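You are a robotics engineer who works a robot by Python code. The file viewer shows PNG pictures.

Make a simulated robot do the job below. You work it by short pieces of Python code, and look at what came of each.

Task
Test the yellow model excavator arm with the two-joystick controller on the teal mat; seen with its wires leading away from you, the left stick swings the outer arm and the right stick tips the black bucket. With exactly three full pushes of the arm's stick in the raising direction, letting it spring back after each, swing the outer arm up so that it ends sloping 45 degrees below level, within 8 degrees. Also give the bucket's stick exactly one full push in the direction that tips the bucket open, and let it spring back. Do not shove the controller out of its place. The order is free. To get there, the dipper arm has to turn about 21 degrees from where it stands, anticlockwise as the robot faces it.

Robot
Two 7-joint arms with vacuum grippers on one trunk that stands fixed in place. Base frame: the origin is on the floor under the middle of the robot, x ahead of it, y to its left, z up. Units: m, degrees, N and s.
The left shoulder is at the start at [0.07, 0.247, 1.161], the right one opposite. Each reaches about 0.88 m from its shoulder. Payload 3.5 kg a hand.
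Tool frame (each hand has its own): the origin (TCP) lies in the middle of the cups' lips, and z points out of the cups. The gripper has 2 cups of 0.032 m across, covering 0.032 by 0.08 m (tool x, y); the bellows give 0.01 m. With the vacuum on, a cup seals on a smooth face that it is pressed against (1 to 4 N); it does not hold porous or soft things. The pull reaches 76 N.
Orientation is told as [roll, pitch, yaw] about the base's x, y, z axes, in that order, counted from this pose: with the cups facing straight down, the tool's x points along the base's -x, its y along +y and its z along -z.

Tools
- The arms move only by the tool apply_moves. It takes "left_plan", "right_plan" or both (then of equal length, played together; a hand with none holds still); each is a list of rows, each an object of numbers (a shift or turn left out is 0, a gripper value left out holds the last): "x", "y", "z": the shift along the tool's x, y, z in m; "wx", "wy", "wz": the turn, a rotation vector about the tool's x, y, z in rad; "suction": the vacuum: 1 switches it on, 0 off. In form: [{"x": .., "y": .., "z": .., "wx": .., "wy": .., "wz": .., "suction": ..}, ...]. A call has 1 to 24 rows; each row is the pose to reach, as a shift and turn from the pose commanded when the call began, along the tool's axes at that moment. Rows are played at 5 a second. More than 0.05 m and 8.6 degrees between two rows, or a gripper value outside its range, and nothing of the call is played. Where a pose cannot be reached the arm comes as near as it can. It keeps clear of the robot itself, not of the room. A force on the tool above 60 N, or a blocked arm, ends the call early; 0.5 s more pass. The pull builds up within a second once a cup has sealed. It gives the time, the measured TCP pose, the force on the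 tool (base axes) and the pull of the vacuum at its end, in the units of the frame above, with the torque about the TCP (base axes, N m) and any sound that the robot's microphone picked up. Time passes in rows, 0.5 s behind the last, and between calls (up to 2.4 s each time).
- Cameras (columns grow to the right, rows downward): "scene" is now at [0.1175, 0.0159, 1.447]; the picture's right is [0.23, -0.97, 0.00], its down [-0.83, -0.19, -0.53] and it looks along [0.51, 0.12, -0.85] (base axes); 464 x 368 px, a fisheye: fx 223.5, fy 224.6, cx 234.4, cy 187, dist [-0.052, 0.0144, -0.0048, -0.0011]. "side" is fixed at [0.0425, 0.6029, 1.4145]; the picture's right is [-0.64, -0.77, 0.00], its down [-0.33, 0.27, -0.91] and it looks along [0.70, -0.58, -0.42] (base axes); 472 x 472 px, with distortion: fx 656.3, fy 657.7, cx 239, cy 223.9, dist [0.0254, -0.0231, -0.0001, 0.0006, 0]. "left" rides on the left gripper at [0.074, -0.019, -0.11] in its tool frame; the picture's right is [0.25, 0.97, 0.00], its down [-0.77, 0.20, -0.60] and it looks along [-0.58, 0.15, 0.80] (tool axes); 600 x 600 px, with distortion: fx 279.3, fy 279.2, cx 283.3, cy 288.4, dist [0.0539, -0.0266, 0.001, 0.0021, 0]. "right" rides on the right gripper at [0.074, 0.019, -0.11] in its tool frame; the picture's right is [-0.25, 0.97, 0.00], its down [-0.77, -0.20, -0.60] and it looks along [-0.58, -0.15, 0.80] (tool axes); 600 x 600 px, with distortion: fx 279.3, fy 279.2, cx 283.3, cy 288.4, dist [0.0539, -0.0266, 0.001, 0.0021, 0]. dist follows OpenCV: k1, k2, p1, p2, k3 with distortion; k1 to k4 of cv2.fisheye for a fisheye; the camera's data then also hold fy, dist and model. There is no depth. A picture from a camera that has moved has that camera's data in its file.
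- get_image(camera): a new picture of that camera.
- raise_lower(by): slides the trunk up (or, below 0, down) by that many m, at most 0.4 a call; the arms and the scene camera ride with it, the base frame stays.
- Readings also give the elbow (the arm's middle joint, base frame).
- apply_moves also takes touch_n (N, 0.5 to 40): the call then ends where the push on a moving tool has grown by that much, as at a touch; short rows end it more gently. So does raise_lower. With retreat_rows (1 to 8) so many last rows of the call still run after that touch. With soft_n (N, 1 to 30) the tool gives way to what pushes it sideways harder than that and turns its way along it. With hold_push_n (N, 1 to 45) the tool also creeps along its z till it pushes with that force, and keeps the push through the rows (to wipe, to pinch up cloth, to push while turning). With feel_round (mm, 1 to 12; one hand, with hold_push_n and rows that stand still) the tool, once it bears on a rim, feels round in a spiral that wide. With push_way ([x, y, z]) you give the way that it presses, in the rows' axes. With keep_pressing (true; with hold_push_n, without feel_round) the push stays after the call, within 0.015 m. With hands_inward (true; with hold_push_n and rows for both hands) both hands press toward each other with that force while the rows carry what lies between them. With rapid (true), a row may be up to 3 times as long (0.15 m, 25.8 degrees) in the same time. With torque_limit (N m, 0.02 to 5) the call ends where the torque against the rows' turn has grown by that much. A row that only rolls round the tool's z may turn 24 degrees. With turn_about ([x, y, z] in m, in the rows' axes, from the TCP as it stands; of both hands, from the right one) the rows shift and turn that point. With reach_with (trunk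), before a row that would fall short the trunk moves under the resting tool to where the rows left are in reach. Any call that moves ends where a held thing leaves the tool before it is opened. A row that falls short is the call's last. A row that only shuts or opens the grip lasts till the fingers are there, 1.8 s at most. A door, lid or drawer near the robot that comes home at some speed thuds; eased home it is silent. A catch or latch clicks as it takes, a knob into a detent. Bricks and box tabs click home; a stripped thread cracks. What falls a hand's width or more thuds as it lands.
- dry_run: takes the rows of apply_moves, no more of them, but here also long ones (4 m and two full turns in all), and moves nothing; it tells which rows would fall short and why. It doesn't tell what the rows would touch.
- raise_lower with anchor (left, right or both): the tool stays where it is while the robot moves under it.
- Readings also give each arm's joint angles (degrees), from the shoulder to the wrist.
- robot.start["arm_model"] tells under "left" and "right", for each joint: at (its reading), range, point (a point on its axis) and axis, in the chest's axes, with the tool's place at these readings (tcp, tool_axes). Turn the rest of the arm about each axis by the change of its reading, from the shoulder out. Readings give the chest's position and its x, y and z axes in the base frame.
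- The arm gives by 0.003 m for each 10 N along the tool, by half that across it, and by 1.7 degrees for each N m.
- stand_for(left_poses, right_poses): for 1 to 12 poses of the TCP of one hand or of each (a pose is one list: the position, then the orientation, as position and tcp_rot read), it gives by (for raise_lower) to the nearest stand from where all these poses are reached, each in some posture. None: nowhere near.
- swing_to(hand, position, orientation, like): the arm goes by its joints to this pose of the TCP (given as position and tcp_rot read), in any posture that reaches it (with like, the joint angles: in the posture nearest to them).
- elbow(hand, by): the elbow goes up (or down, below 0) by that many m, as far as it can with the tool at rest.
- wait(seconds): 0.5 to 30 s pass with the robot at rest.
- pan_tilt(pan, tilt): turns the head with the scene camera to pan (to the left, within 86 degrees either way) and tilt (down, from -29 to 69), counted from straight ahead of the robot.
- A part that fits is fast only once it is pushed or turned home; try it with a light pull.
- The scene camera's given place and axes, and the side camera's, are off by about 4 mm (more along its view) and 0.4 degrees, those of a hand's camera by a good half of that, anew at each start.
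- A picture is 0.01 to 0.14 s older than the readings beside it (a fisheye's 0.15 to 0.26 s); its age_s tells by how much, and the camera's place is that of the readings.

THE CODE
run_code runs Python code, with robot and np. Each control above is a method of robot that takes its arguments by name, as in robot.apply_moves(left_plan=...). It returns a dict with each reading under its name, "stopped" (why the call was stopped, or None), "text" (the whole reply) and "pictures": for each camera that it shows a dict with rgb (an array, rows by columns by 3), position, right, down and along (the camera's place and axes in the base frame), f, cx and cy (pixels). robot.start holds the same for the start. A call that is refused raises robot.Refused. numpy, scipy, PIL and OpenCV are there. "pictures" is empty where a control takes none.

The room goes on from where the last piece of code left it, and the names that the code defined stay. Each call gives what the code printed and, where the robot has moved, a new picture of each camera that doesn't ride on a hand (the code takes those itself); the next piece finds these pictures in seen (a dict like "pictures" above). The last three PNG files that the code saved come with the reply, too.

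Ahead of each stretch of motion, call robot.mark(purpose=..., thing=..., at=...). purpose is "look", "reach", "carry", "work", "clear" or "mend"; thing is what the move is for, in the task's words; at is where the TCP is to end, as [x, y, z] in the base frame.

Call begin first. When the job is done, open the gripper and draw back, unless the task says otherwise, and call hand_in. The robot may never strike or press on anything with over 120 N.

Request:
begin()

```text
The code runs in /workdir/runs/start0.
clock: 0.0
left_position: [0.501, 0.4045, 1.2605]
left_tcp_rot: [0.0, -0.1, 0.0]
left_force: [0.5, -0.1, 0.0]
left_torque: [0.01, 0.03, 0.0]
left_pull: 0.1
left_joint angles: [161.8, 1.6, -32.1, 85.3, -35.6, -75.6, 3.5]
left_elbow: [0.2048, 0.2734, 1.4894]
right_position: [0.5519, -0.1199, 1.247]
right_tcp_rot: [0.0, 0.0, 0.1]
right_force: [0.0, -0.4, 0.6]
right_torque: [0.0, -0.01, 0.02]
right_pull: 0.1
right_joint angles: [152.2, -2.5, 31.3, 73.3, 54.9, -75.2, -24.9]
right_elbow: [0.2592, -0.2115, 1.4668]
trunk travel left (down, up): [-0.657, 0.183]
chest position: [-0.0002, 0.0004, 1.1602]
chest axes: [[1.0, -0.0002, -0.0001], [0.0002, 1.0, -0.0001], [0.0001, 0.0001, 1.0]]
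head pan, tilt: [13.2, 58.3]
at 0 s; pictures: scene, side
```

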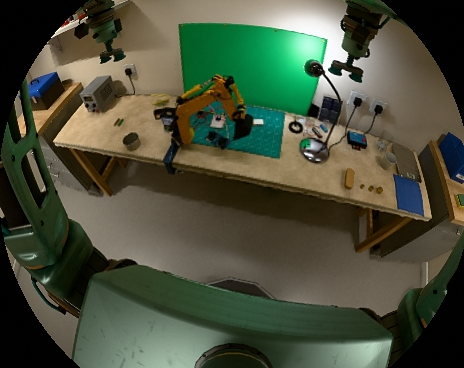

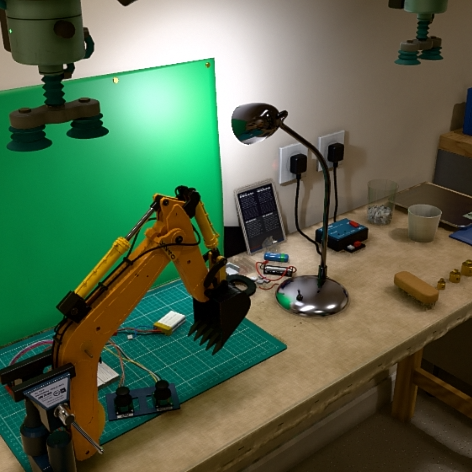

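```python
from PIL import Image
import cv2, json
print(robot.start.keys())
for k,v in robot.start.items():
    if k not in('pictures','text'): print(k,v)
P={}
for c in ['scene','side','left','right']:
    r=robot.get_image(camera=c)
    p=r['pictures'][c]; P[c]=p
    print(c,{k:v for k,v in p.items() if k!='rgb'})
def crop(p,box,s,name,g=1.0):
    im=p['rgb'].astype(np.uint8)
    if g!=1: im=(255*(im/255.)**g).astype(np.uint8)
    im=Image.fromarray(im).crop(box); im=im.resize((int(im.width*s),int(im.height*s)),Image.BICUBIC); im.save(name)
crop(P['scene'],(140,60,300,190),6,'a.png',.7)
crop(P['side'],(0,170,300,472),3.5,'b.png',.7)
crop(P['left'],(0,0,600,600),1.7,'c.png',.8)
```

```text
dict_keys(['stopped', 'text', 'clock', 'left_position', 'left_tcp_rot', 'left_force', 'left_torque', 'left_pull', 'left_joint angles', 'left_elbow', 'right_position', 'right_tcp_rot', 'right_force', 'right_torque', 'right_pull', 'right_joint angles', 'right_elbow', 'trunk travel left (down, up)', 'chest position', 'chest axes', 'head pan, tilt', 'pictures', 'arm_model'])
stopped None
clock 0.0
left_position [0.501, 0.4045, 1.2605]
left_tcp_rot [0.0, -0.1, 0.0]
left_force [0.5, -0.1, 0.0]
left_torque [0.01, 0.03, 0.0]
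left_pull 0.1
left_joint angles [161.8, 1.6, -32.1, 85.3, -35.6, -75.6, 3.5]
left_elbow [0.2048, 0.2734, 1.4894]
right_position [0.5519, -0.1199, 1.247]
right_tcp_rot [0.0, 0.0, 0.1]
right_force [0.0, -0.4, 0.6]
right_torque [0.0, -0.01, 0.02]
right_pull 0.1
right_joint angles [152.2, -2.5, 31.3, 73.3, 54.9, -75.2, -24.9]
right_elbow [0.2592, -0.2115, 1.4668]
trunk travel left (down, up) [-0.657, 0.183]
chest position [-0.0002, 0.0004, 1.1602]
chest axes [[1.0, -0.0002, -0.0001], [0.0002, 1.0, -0.0001], [0.0001, 0.0001, 1.0]]
head pan, tilt [13.2, 58.3]
arm_model {'left': {'at': [161.76, 1.59, -32.15, 85.35, -35.6, -75.65, 3.54], 'range': [[-66.0, 170.0], [-23.0, 147.0], [-147.0, 147.0], [2.0, 144.0], [-84.0, 84.0], [-115.0, 115.0], [-172.0, 172.0]], 'point': [[0.0698, 0.1741, 0.0001], [0.0698, 0.2466, 0.0001], [0.1034, 0.2496, 0.1019], [0.2064, 0.273, 0.3306], [0.4247, 0.4089, 0.3093], [0.4998, 0.4042, 0.29], [0.4998, 0.4042, 0.235]], 'axis': [[0.0, -1.0, -0.0001], [-0.9498, 0.0, 0.3129], [-0.3128, -0.0276, -0.9494], [-0.5127, 0.8464, 0.1443], [0.2469, -0.0156, 0.9689], [-0.0618, -0.9981, -0.0003], [-0.0005, -0.0003, 1.0]], 'slides': [False, False, False, False, False, False, False], 'tcp': [0.4999, 0.4043, 0.1], 'tool_axes': [[-1.0, 0.0001, -0.0005], [0.0001, 1.0, 0.0003], [0.0005, 0.0003, -1.0]]}, 'right': {'at': [152.2, -2.47, 31.25, 73.28, 54.93, -75.2, -24.86], 'range': [[-66.0, 170.0], [-23.0, 147.0], [-147.0, 147.0], [2.0, 144.0], [-84.0, 84.0], [-115.0, 115.0], [-172.0, 172.0]], 'point': [[0.0698, -0.1743, 0.0001], [0.0698, -0.2468, 0.0001], [0.1198, -0.2422, 0.0948], [0.2594, -0.2153, 0.3028], [0.4838, -0.0884, 0.2954], [0.552, -0.12, 0.2756], [0.552, -0.12, 0.2206]], 'axis': [[0.0, -1.0, -0.0001], [0.8847, 0.0, -0.4662], [0.4658, 0.043, 0.8839], [-0.4761, 0.8541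, 0.2093], [-0.2315, 0.1079, -0.9668], [-0.4207, -0.9072, -0.0005], [0.0003, 0.0005, -1.0]], 'slides': [False, False, False, False, False, False, False], 'tcp': [0.552, -0.1199, 0.0856], 'tool_axes': [[-1.0, 0.0003, -0.0003], [0.0003, 1.0, 0.0005], [0.0003, 0.0005, -1.0]]}}
scene {'position': array([0.1175, 0.0159, 1.447 ]), 'right': array([ 0.2286, -0.9735,  0.    ]), 'down': array([-0.8286, -0.1946, -0.525 ]), 'along': array([ 0.5111,  0.12  , -0.8511]), 'f': 223.5, 'cx': 234.4, 'cy': 187.0, 'fy': 224.6, 'dist': array([-0.052 ,  0.0144, -0.0048, -0.0011]), 'model': 'fisheye', 'age_s': 0.193}
side {'position': array([0.0425, 0.6029, 1.4145]), 'right': array([-0.6362, -0.7715,  0.    ]), 'down': array([-0.3267,  0.2695, -0.9059]), 'along': array([ 0.6989, -0.5764, -0.4235]), 'f': 656.3, 'cx': 239.0, 'cy': 223.9, 'fy': 657.7, 'dist': array([ 0.0254, -0.0231, -0.0001,  0.0006,  0.    ]), 'model': 'radial', 'age_s': 0.031}
left {'position': array([0.426 , 0.3845, 1.3707]), 'right': array([-2.530e-01,  9.675e-01,  4.000e-04]), 'down': array([0.7716, 0.2015, 0.6034]), 'along': array([ 0.5837,  0.153 , -0.7974]), 'f': 279.3, 'cx': 283.3, 'cy': 288.4, 'fy': 279.2, 'dist': array([ 0.0539, -0.0266,  0.001 ,  0.0021,  0.    ]), 'model': 'radial', 'age_s': 0.051}
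right {'position': array([ 0.4788, -0.1011,  1.3569]), 'right': array([0.254 , 0.9673, 0.0013]), 'down': array([ 0.7702, -0.203 ,  0.6047]), 'along': array([ 0.5851, -0.1526, -0.7964]), 'f': 279.3, 'cx': 283.3, 'cy': 288.4, 'fy': 279.2, 'dist': array([ 0.0539, -0.0266,  0.001 ,  0.0021,  0.    ]), 'model': 'radial', 'age_s': 0.02}
at 0 s; pictures: a.png, b.png, c.png
```

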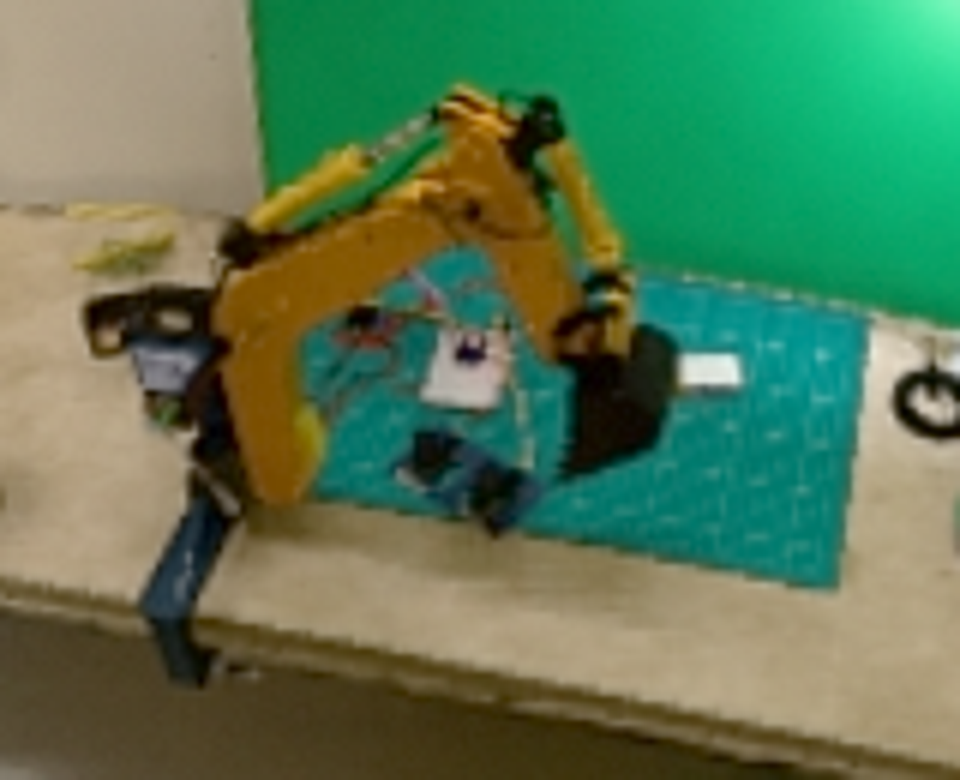

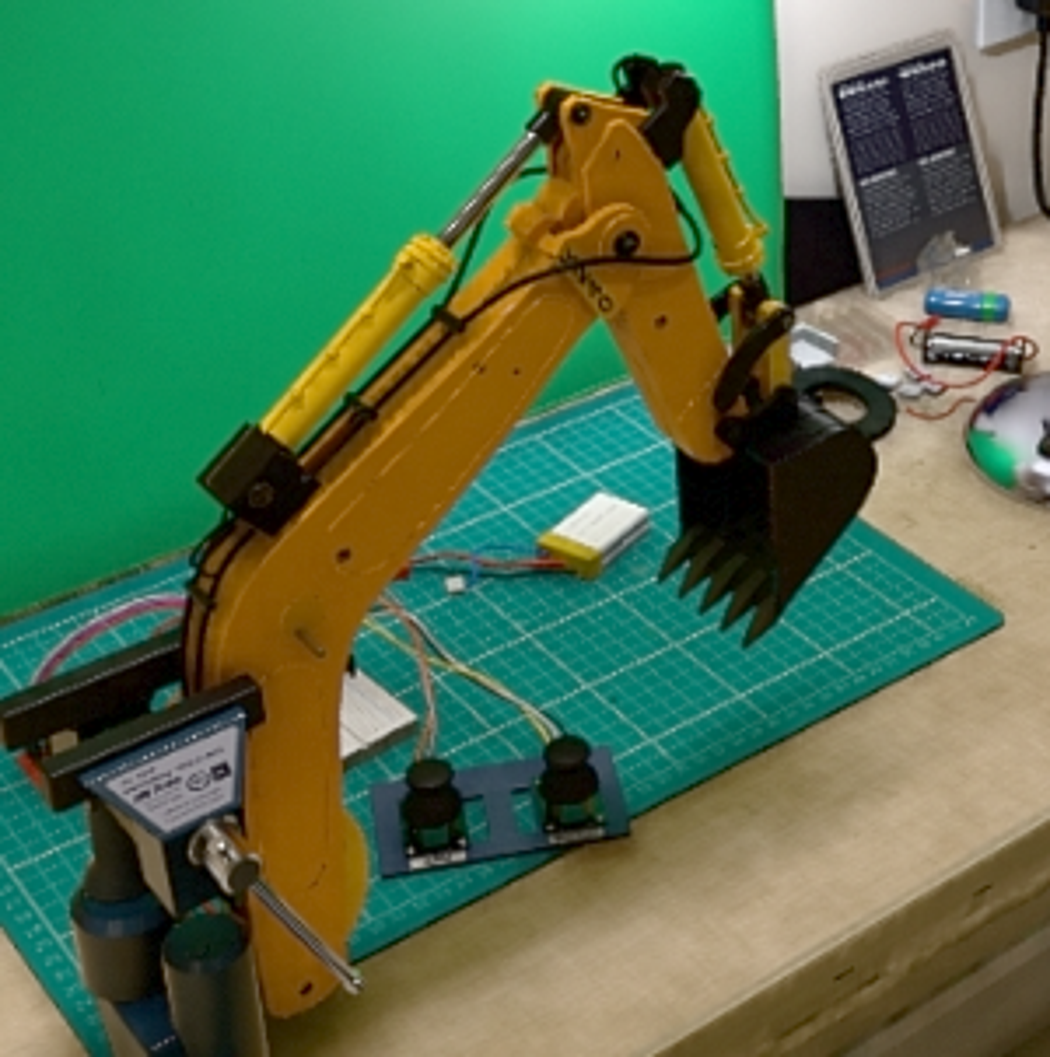

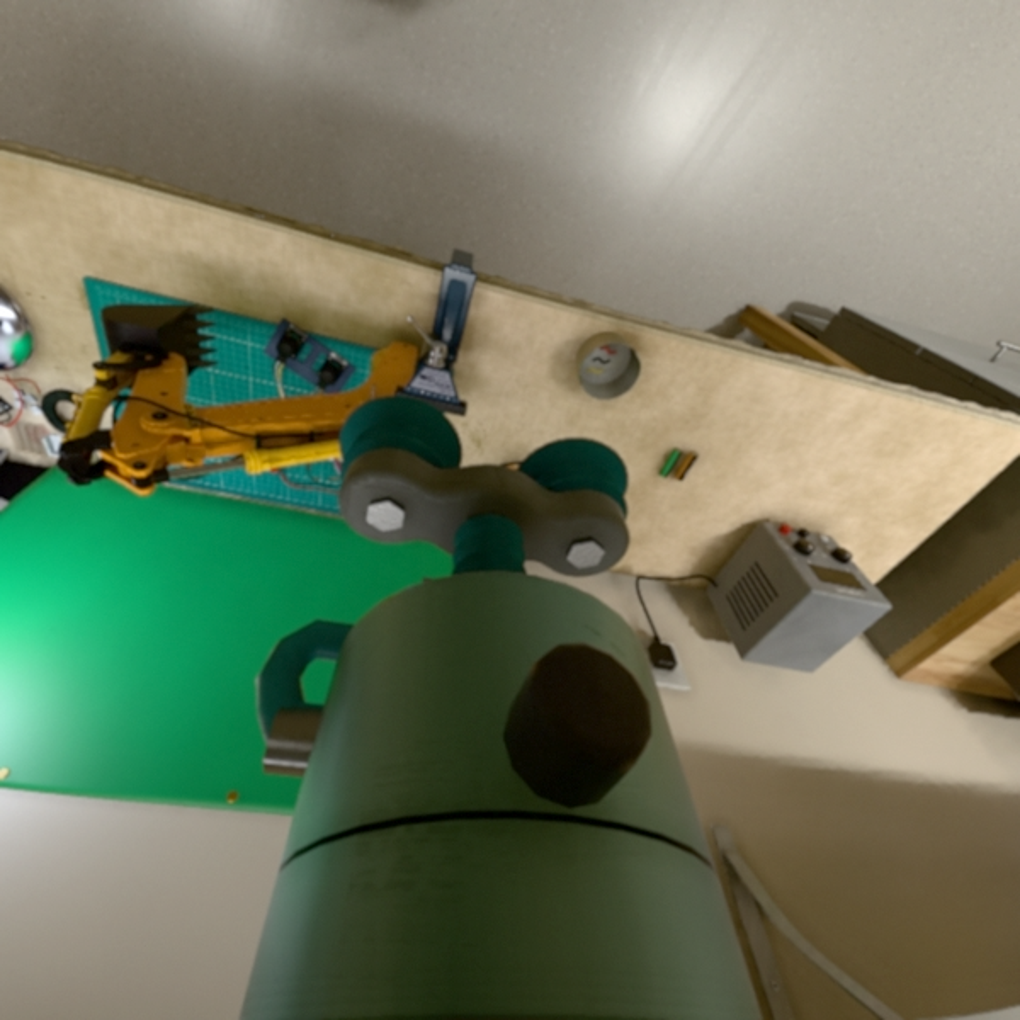

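```python
def avg(c,n=12):
    ps=[robot.get_image(camera=c)['pictures'][c] for i in range(n)]
    p=dict(ps[-1]); p['rgb']=np.mean([q['rgb'].astype(float) for q in ps],0)
    return p
def crop(p,box,s,name,g=1.0,rot=False):
    im=p['rgb'].astype(float)[box[1]:box[3],box[0]:box[2]]
    im=(255*(im/255.)**g)
    im=cv2.resize(im,None,fx=s,fy=s,interpolation=cv2.INTER_CUBIC).clip(0,255).astype(np.uint8)
    if rot: im=im[::-1,::-1]
    Image.fromarray(im).save(name)
P0={c:avg(c) for c in P}
crop(P0['right'],(0,0,600,600),1.7,'a.png',.8)
crop(P0['side'],(95,365,195,435),10,'b.png',.6)
crop(P0['left'],(140,170,230,250),11,'c.png',.6)
print(robot.get_image(camera='side')['text'])
```

```text
taken
at 0 s; pictures: a.png, b.png, c.png
```

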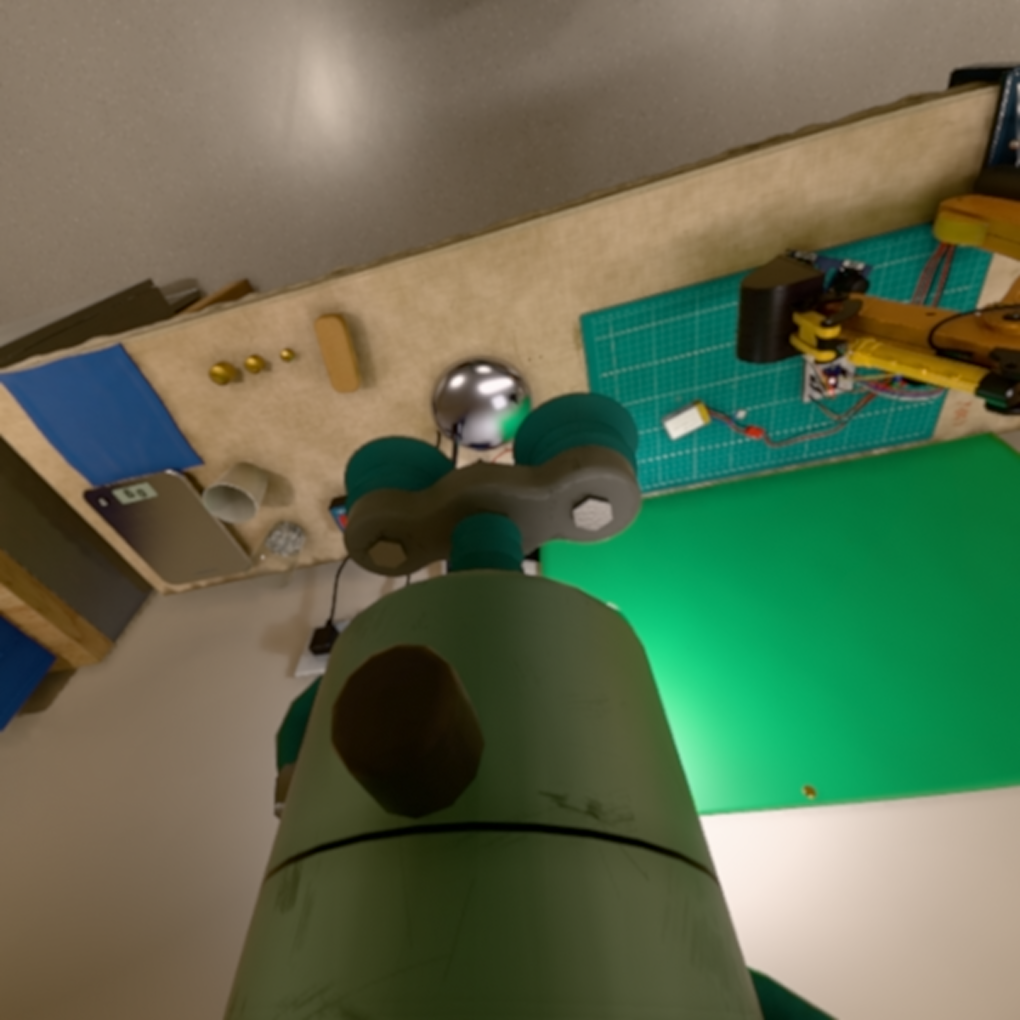

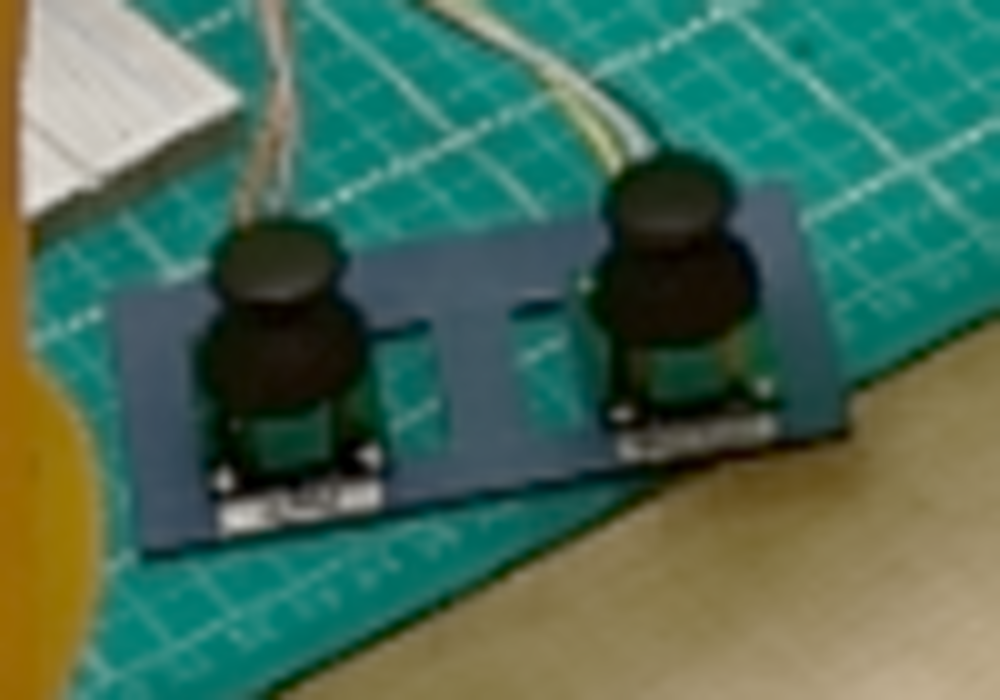

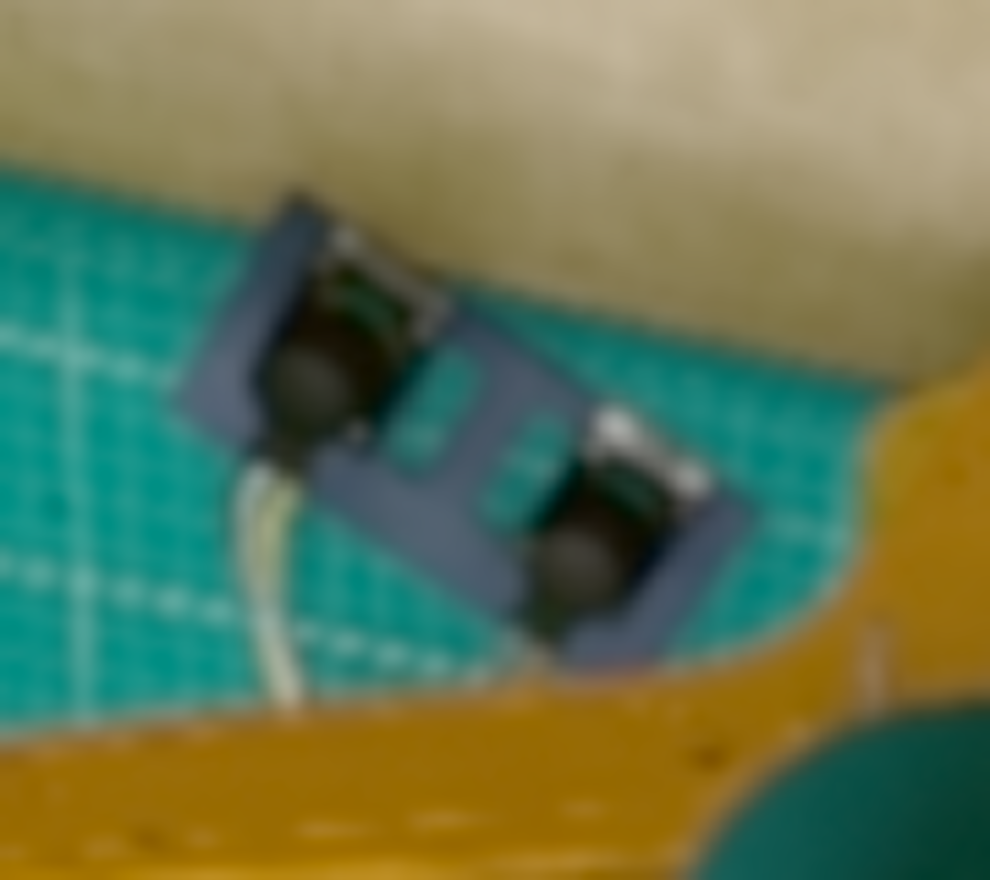

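```python
np.set_printoptions(precision=4,suppress=True)
def KD(p): return np.array([[p['f'],0,p['cx']],[0,p['fy'],p['cy']],[0,0,1.]]),np.array(p['dist'],float)
def Rc(p): return np.array([p['right'],p['down'],p['along']]).T
def ray(p,uv):
    K,D=KD(p); a=np.array(uv,float).reshape(1,1,2)
    n=(cv2.fisheye.undistortPoints(a,K,D) if p['model']=='fisheye' else cv2.undistortPoints(a,K,D)).ravel()
    d=Rc(p)@np.array([n[0],n[1],1]); return np.array(p['position']),d/np.linalg.norm(d)
def proj(p,X):
    K,D=KD(p); X=(np.atleast_2d(X)-p['position'])@Rc(p)
    if p['model']=='fisheye': u=cv2.fisheye.projectPoints(X.reshape(-1,1,3),np.zeros(3),np.zeros(3),K,D)[0]
    else: u=cv2.projectPoints(X.reshape(-1,1,3),np.zeros(3),np.zeros(3),K,D)[0]
    return u.reshape(-1,2)
def tri(*obs):
    A=np.zeros((3,3));b=np.zeros(3);rs=[ray(p,u) for p,u in obs]
    for o,d in rs:
        M=np.eye(3)-np.outer(d,d);A+=M;b+=M@o
    X=np.linalg.solve(A,b)
    return X,np.array([np.linalg.norm(np.cross(X-o,d)) for o,d in rs])
def onz(p,uv,z):
    o,d=ray(p,uv); return o+d*(z-o[2])/d[2]
def uc(box,s,uv): return (box[0]+(uv[0]+.5)/s-.5, box[1]+(uv[1]+.5)/s-.5)
S=lambda u,v:(P0['side'],uc((95,365),10,(u,v)))
L=lambda u,v:(P0['left'],uc((140,170),11,(u,v)))
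C=lambda u,v:(P0['scene'],uc((140,60),6,(u,v)))
S2=lambda u,v:(P0['side'],uc((0,170),3.5,(u,v)))
L2=lambda u,v:(P0['left'],uc((0,0),1.7,(u,v)))
R2=lambda u,v:(P0['right'],uc((0,0),1.7,(u,v)))
for n,o in dict(armcap=[S(278,262),L(575,567)],bcap=[S(670,198),L(312,392)],nl=[S(143,552),L(765,510)],nr=[S(850,428),L(300,193)],fr=[S(792,183),L(170,405)],
  matnr=[S2(1002,620),L2(85,277),R2(581,315),C(836,588)],pivot=[S2(627,242),L2(160,416),C(472,210)],top=[S2(580,113),L2(143,472)],bpiv=[S2(732,430),C(568,357)],tooth=[S2(745,647),L2(216,309),C(558,480)],foot=[S2(306,988),C(280,490)],handle=[S2(352,983),L2(409,319)]).items():
    print(n,*tri(*o))
crop(P0['side'],(130,175,270,365),5.5,'a.png',.6)
crop(P0['left'],(20,160,280,320),4.5,'b.png',.6)
crop(P0['right'],(420,100,600,260),6,'c.png',.6)
```

```text
armcap [0.7098 0.2617 0.8163] [0.0013 0.0013]
bcap [0.6872 0.2127 0.8162] [0.0003 0.0003]
nl [0.7037 0.2898 0.7849] [0.0007 0.0007]
nr [0.6641 0.1998 0.7834] [0. 0.]
fr [0.7112 0.177  0.7859] [0.0004 0.0004]
matnr [ 0.6846 -0.0285  0.7731] [0.0017 0.0054 0.0035 0.0076]
pivot [0.6559 0.1947 1.0529] [0.0014 0.0038 0.0051]
top [0.6654 0.2072 1.1012] [0.0018 0.0018]
bpiv [0.6651 0.1451 0.9544] [0.0036 0.0036]
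tooth [0.6474 0.1527 0.8641] [0.002  0.0083 0.0101]
foot [0.6672 0.3455 0.7959] [0.0066 0.0066]
handle [0.6078 0.3499 0.8377] [0.001 0.001]
at 0 s; pictures: a.png, b.png, c.png
```

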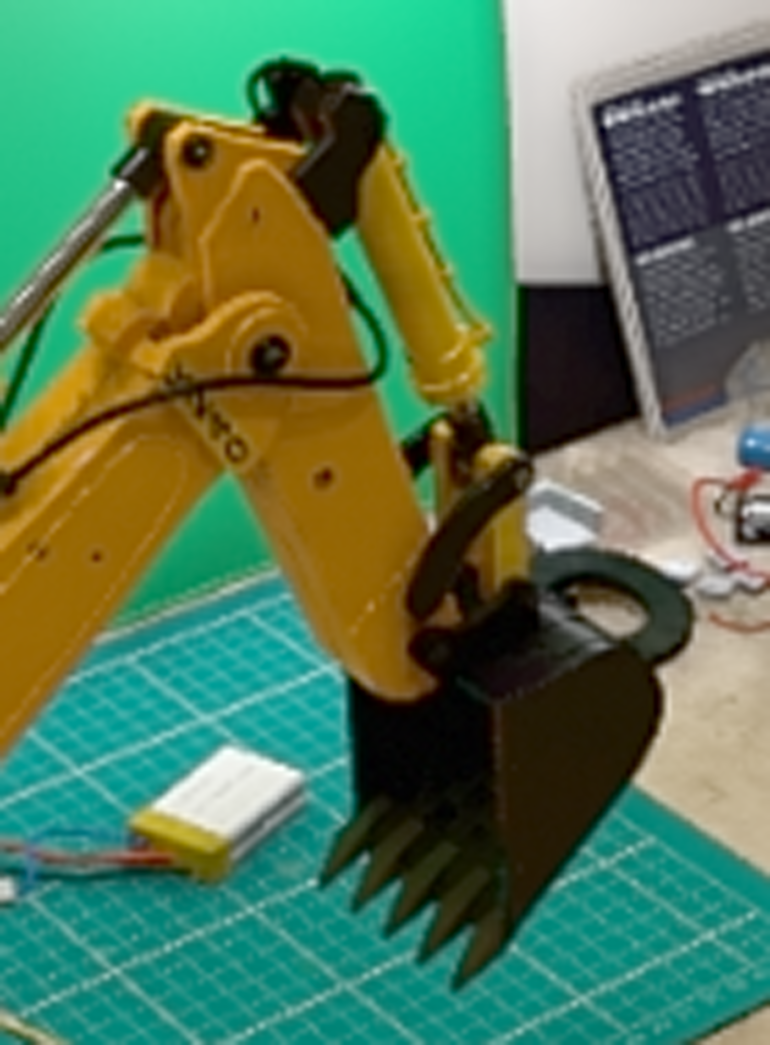

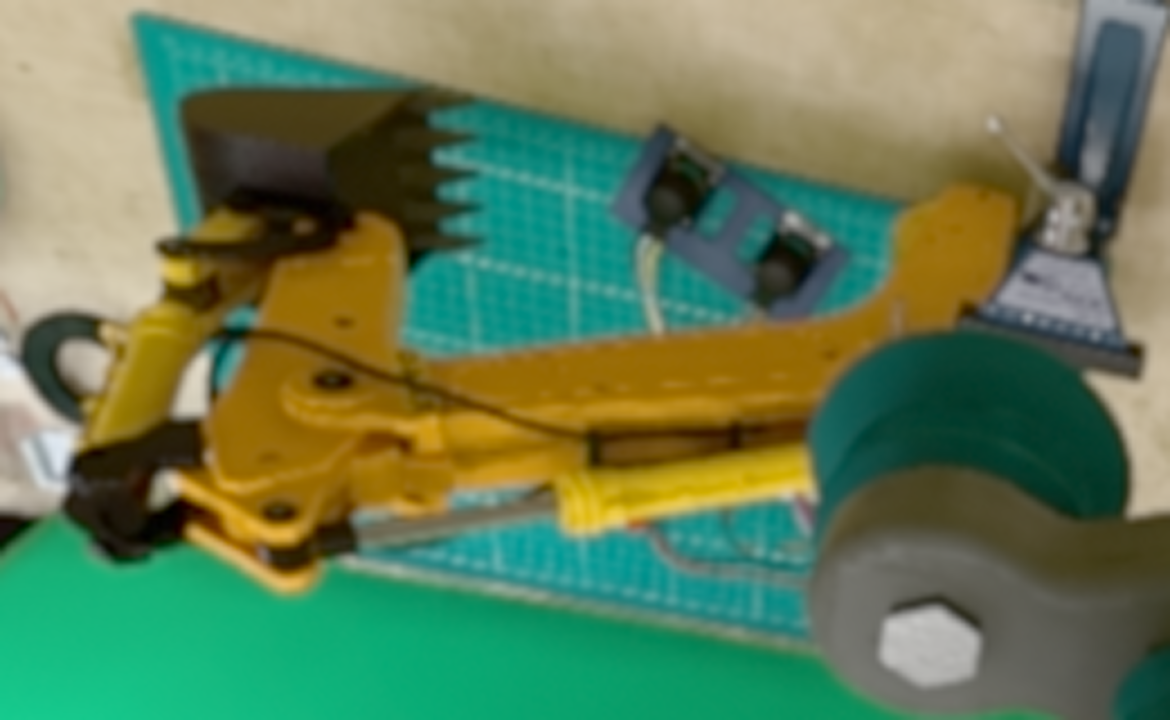

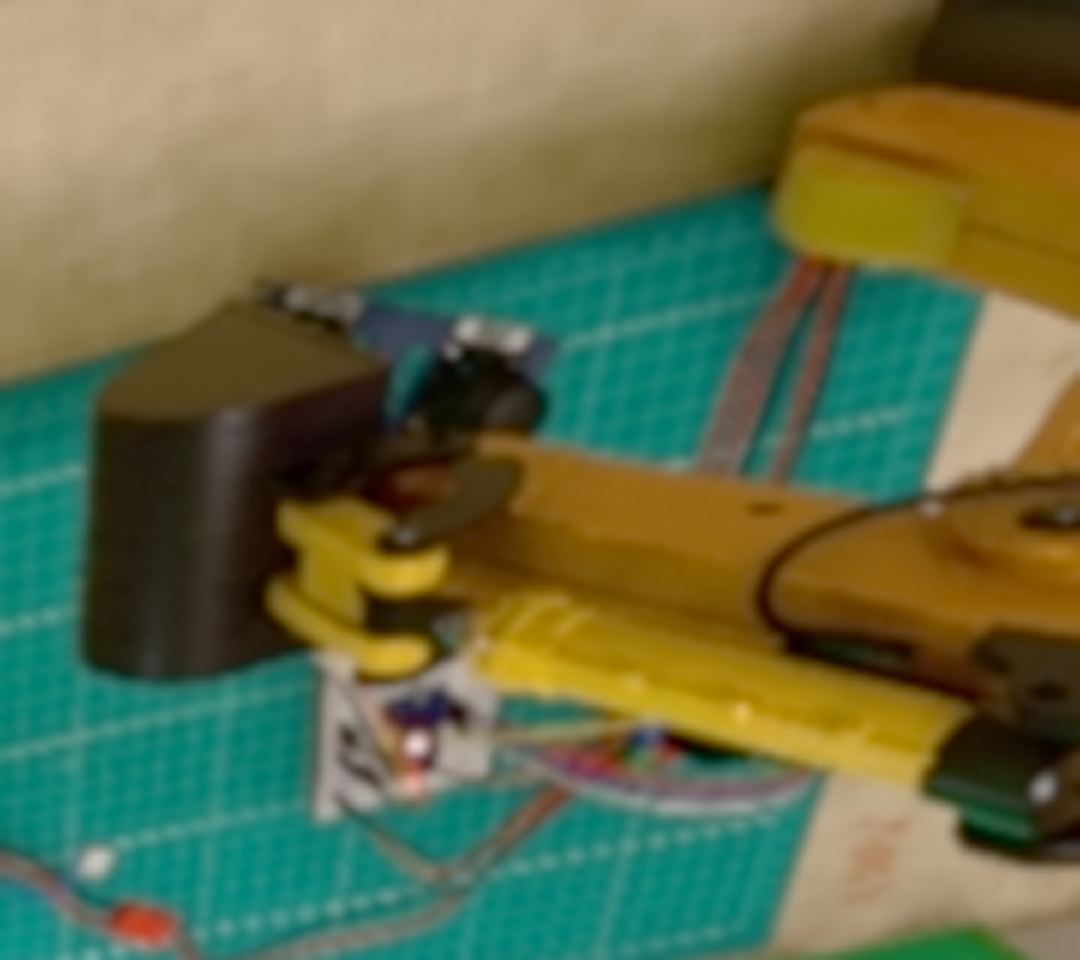

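```python
crop(P0['side'],(0,0,150,160),6,'a.png',.6)
crop(P0['scene'],(0,0,160,200),5,'b.png',.5)
crop(P0['scene'],(310,0,410,100),9,'c.png',.5)
```

```text
at 0 s; pictures: a.png, b.png, c.png
```

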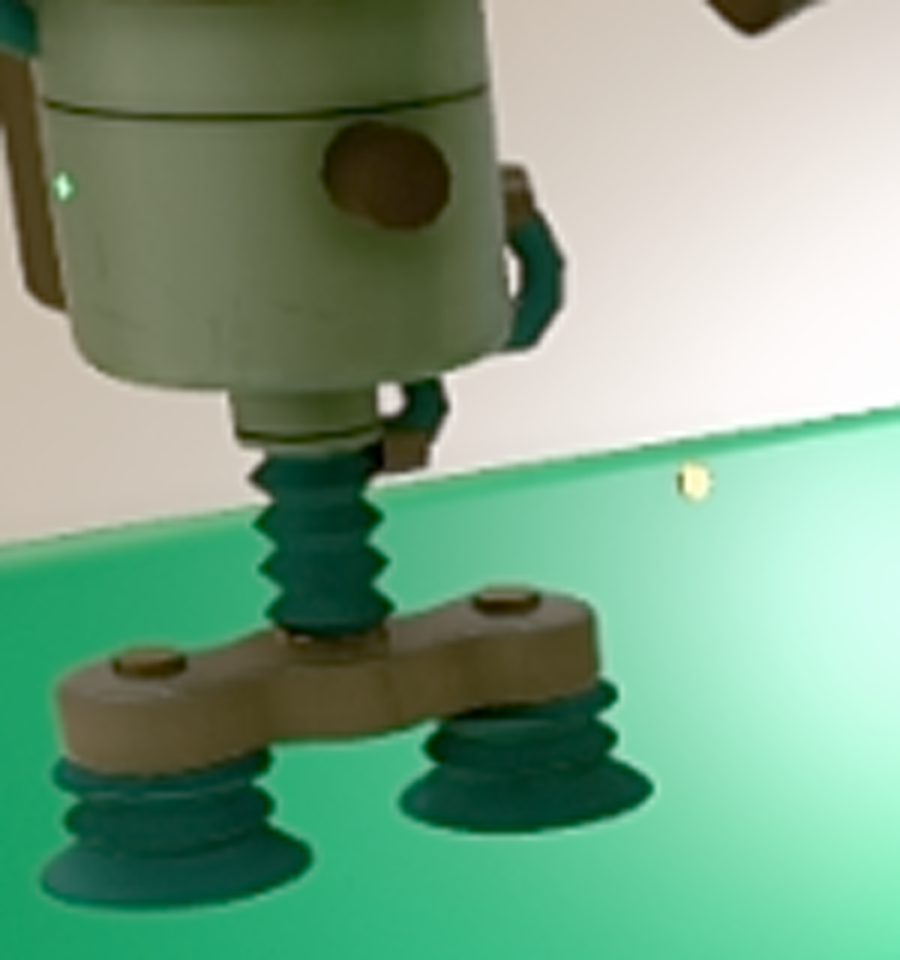

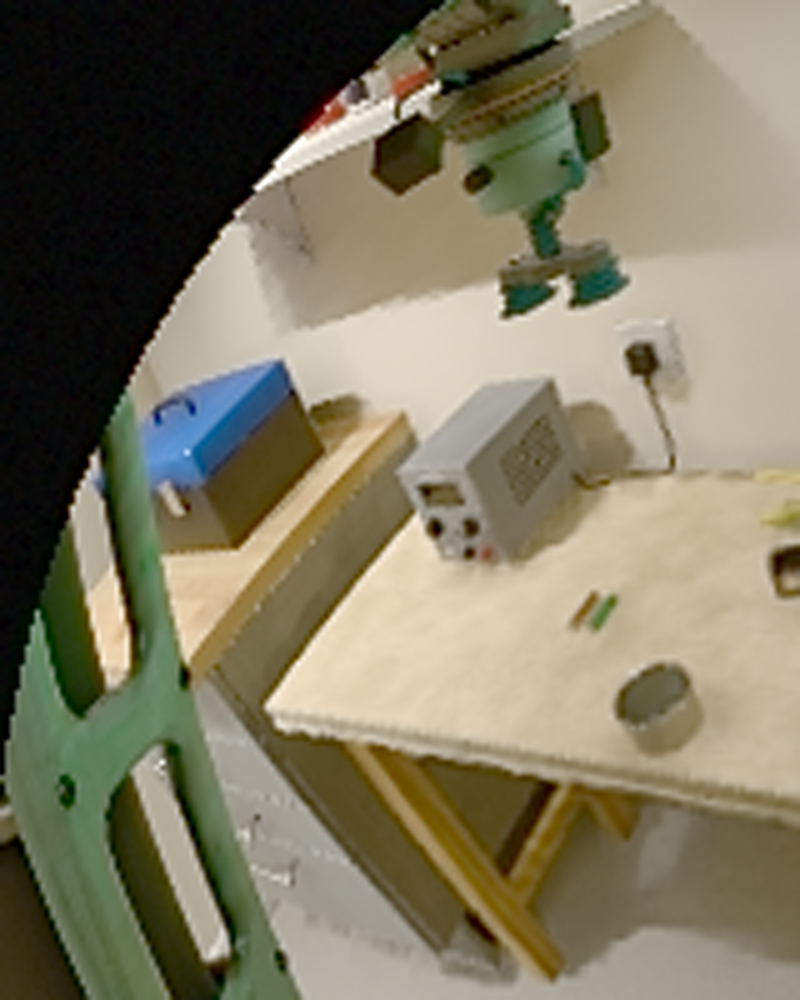

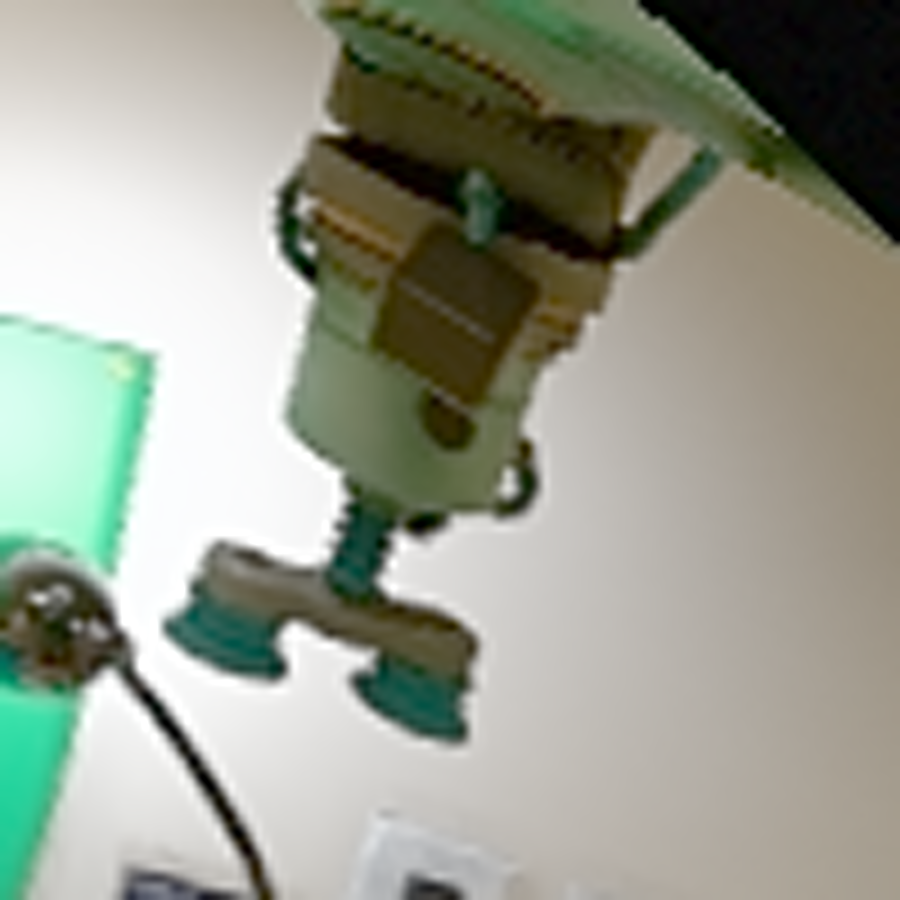

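```python
from scipy.spatial.transform import Rotation as Rot, Slerp
R0=np.diag([-1.,1,-1])
def rpy2R(r): return Rot.from_euler('xyz',r,degrees=True).as_matrix()@R0
def R2rpy(R): return Rot.from_matrix(R@R0.T).as_euler('xyz',degrees=True)
def rectx(p,x,name,y0=.45,y1=0.0,z0=1.15,z1=.76,s=2400):
    ys=np.arange(y0,y1,-1/s); zs=np.arange(z0,z1,-1/s)
    Y,Z=np.meshgrid(ys,zs); X=np.stack([np.full(Y.size,x),Y.ravel(),Z.ravel()],1)
    u=proj(p,X).reshape(*Y.shape,2).astype(np.float32)
    im=cv2.remap((255*(p['rgb']/255.)**.6).astype(np.float32),u[...,0],u[...,1],cv2.INTER_CUBIC).clip(0,255).astype(np.uint8)
    raw=im.copy()
    for y in np.arange(0,.46,.05):
        c=int((y0-y)*s); cv2.line(im,(c,0),(c,im.shape[0]),(255,255,255),1); cv2.putText(im,'%.2f'%y,(c+2,12),0,.45,(255,0,0),1)
    for z in np.arange(.75,1.16,.05):
        c=int((z0-z)*s); cv2.line(im,(0,c),(im.shape[1],c),(255,255,255),1); cv2.putText(im,'%.2f'%z,(2,c-2),0,.45,(255,0,0),1)
    if name: Image.fromarray(im).save(name)
    return raw
_=rectx(P0['side'],.662,'a.png')
def cups(pos,R,z=0,r=.016):
    t=np.linspace(0,2*np.pi,60)
    return np.vstack([np.array(pos)+np.stack([r*np.cos(t),sy*.024+r*np.sin(t),0*t+z],1)@R.T for sy in(1,-1)])
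def over(p,box,s,name,pts,g=.6):
    im=p['rgb'].astype(float)[box[1]:box[3],box[0]:box[2]]
    im=cv2.resize(255*(im/255.)**g,None,fx=s,fy=s,interpolation=cv2.INTER_CUBIC).clip(0,255).astype(np.uint8)
    for u in proj(p,pts):
        c=(u-np.array(box[:2])+.5)*s-.5
        if np.abs(c).max()<1e4: cv2.circle(im,(int(round(c[0])),int(round(c[1]))),1,(255,0,0),-1)
    Image.fromarray(im).save(name)
st=robot.start
cl=cups(st['left_position'],rpy2R(st['left_tcp_rot'])); cr=cups(st['right_position'],rpy2R(st['right_tcp_rot']))
over(P0['side'],(0,20,472,170),3.5,'b.png',np.vstack([cl,cr]))
over(P0['left'],(180,210,390,360),5,'c.png',cl)
for uv in [(0,140),(430,262),(800,365)]: print(onz(*L2(*uv),.778))
S3=lambda u,v:(P0['side'],uc((130,175),5.5,(u,v)))
L3=lambda u,v:(P0['left'],uc((20,160),4.5,(u,v)))
R3=lambda u,v:(P0['right'],uc((420,100),6,(u,v)))
for n,o in dict(piv=[S3(268,356),L3(332,381),R3(1056,515)],hole=[S3(323,477),L3(345,321),R3(764,508)],link=[S3(522,472),L3(165,246),R3(398,540)],t0=[S3(455,992),L3(482,103)],t4=[S3(318,888),L3(487,241)],h2=[S2(344,554),L3(828,352)],screw=[S2(240,875),L3(1068,200)],jaw=[S2(250,682),L3(963,318)],bc=[S3(497,700),L3(330,152),R3(385,365)]).items():
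    print(n,*tri(*o))
```

```text
[ 0.5574 -0.0776  0.778 ]
[0.5587 0.358  0.778 ]
[0.5615 0.8404 0.778 ]
piv [0.656  0.1941 1.0492] [0.0014 0.0014 0.0005]
hole [0.6626 0.1759 1.0085] [0.0018 0.0024 0.001 ]
link [0.6597 0.1178 0.9919] [0.0017 0.0016 0.0006]
t0 [0.6392 0.1593 0.8685] [0.0008 0.0008]
t4 [0.6975 0.1582 0.8683] [0.0006 0.0006]
h2 [0.653  0.3155 0.9729] [0.0006 0.0006]
screw [0.6039 0.3855 0.9075] [0.0006 0.0006]
jaw [0.642  0.3577 0.9467] [0.0013 0.0013]
bc [0.642  0.14   0.9411] [0.0035 0.0033 0.0017]
at 0 s; pictures: a.png, b.png, c.png
```

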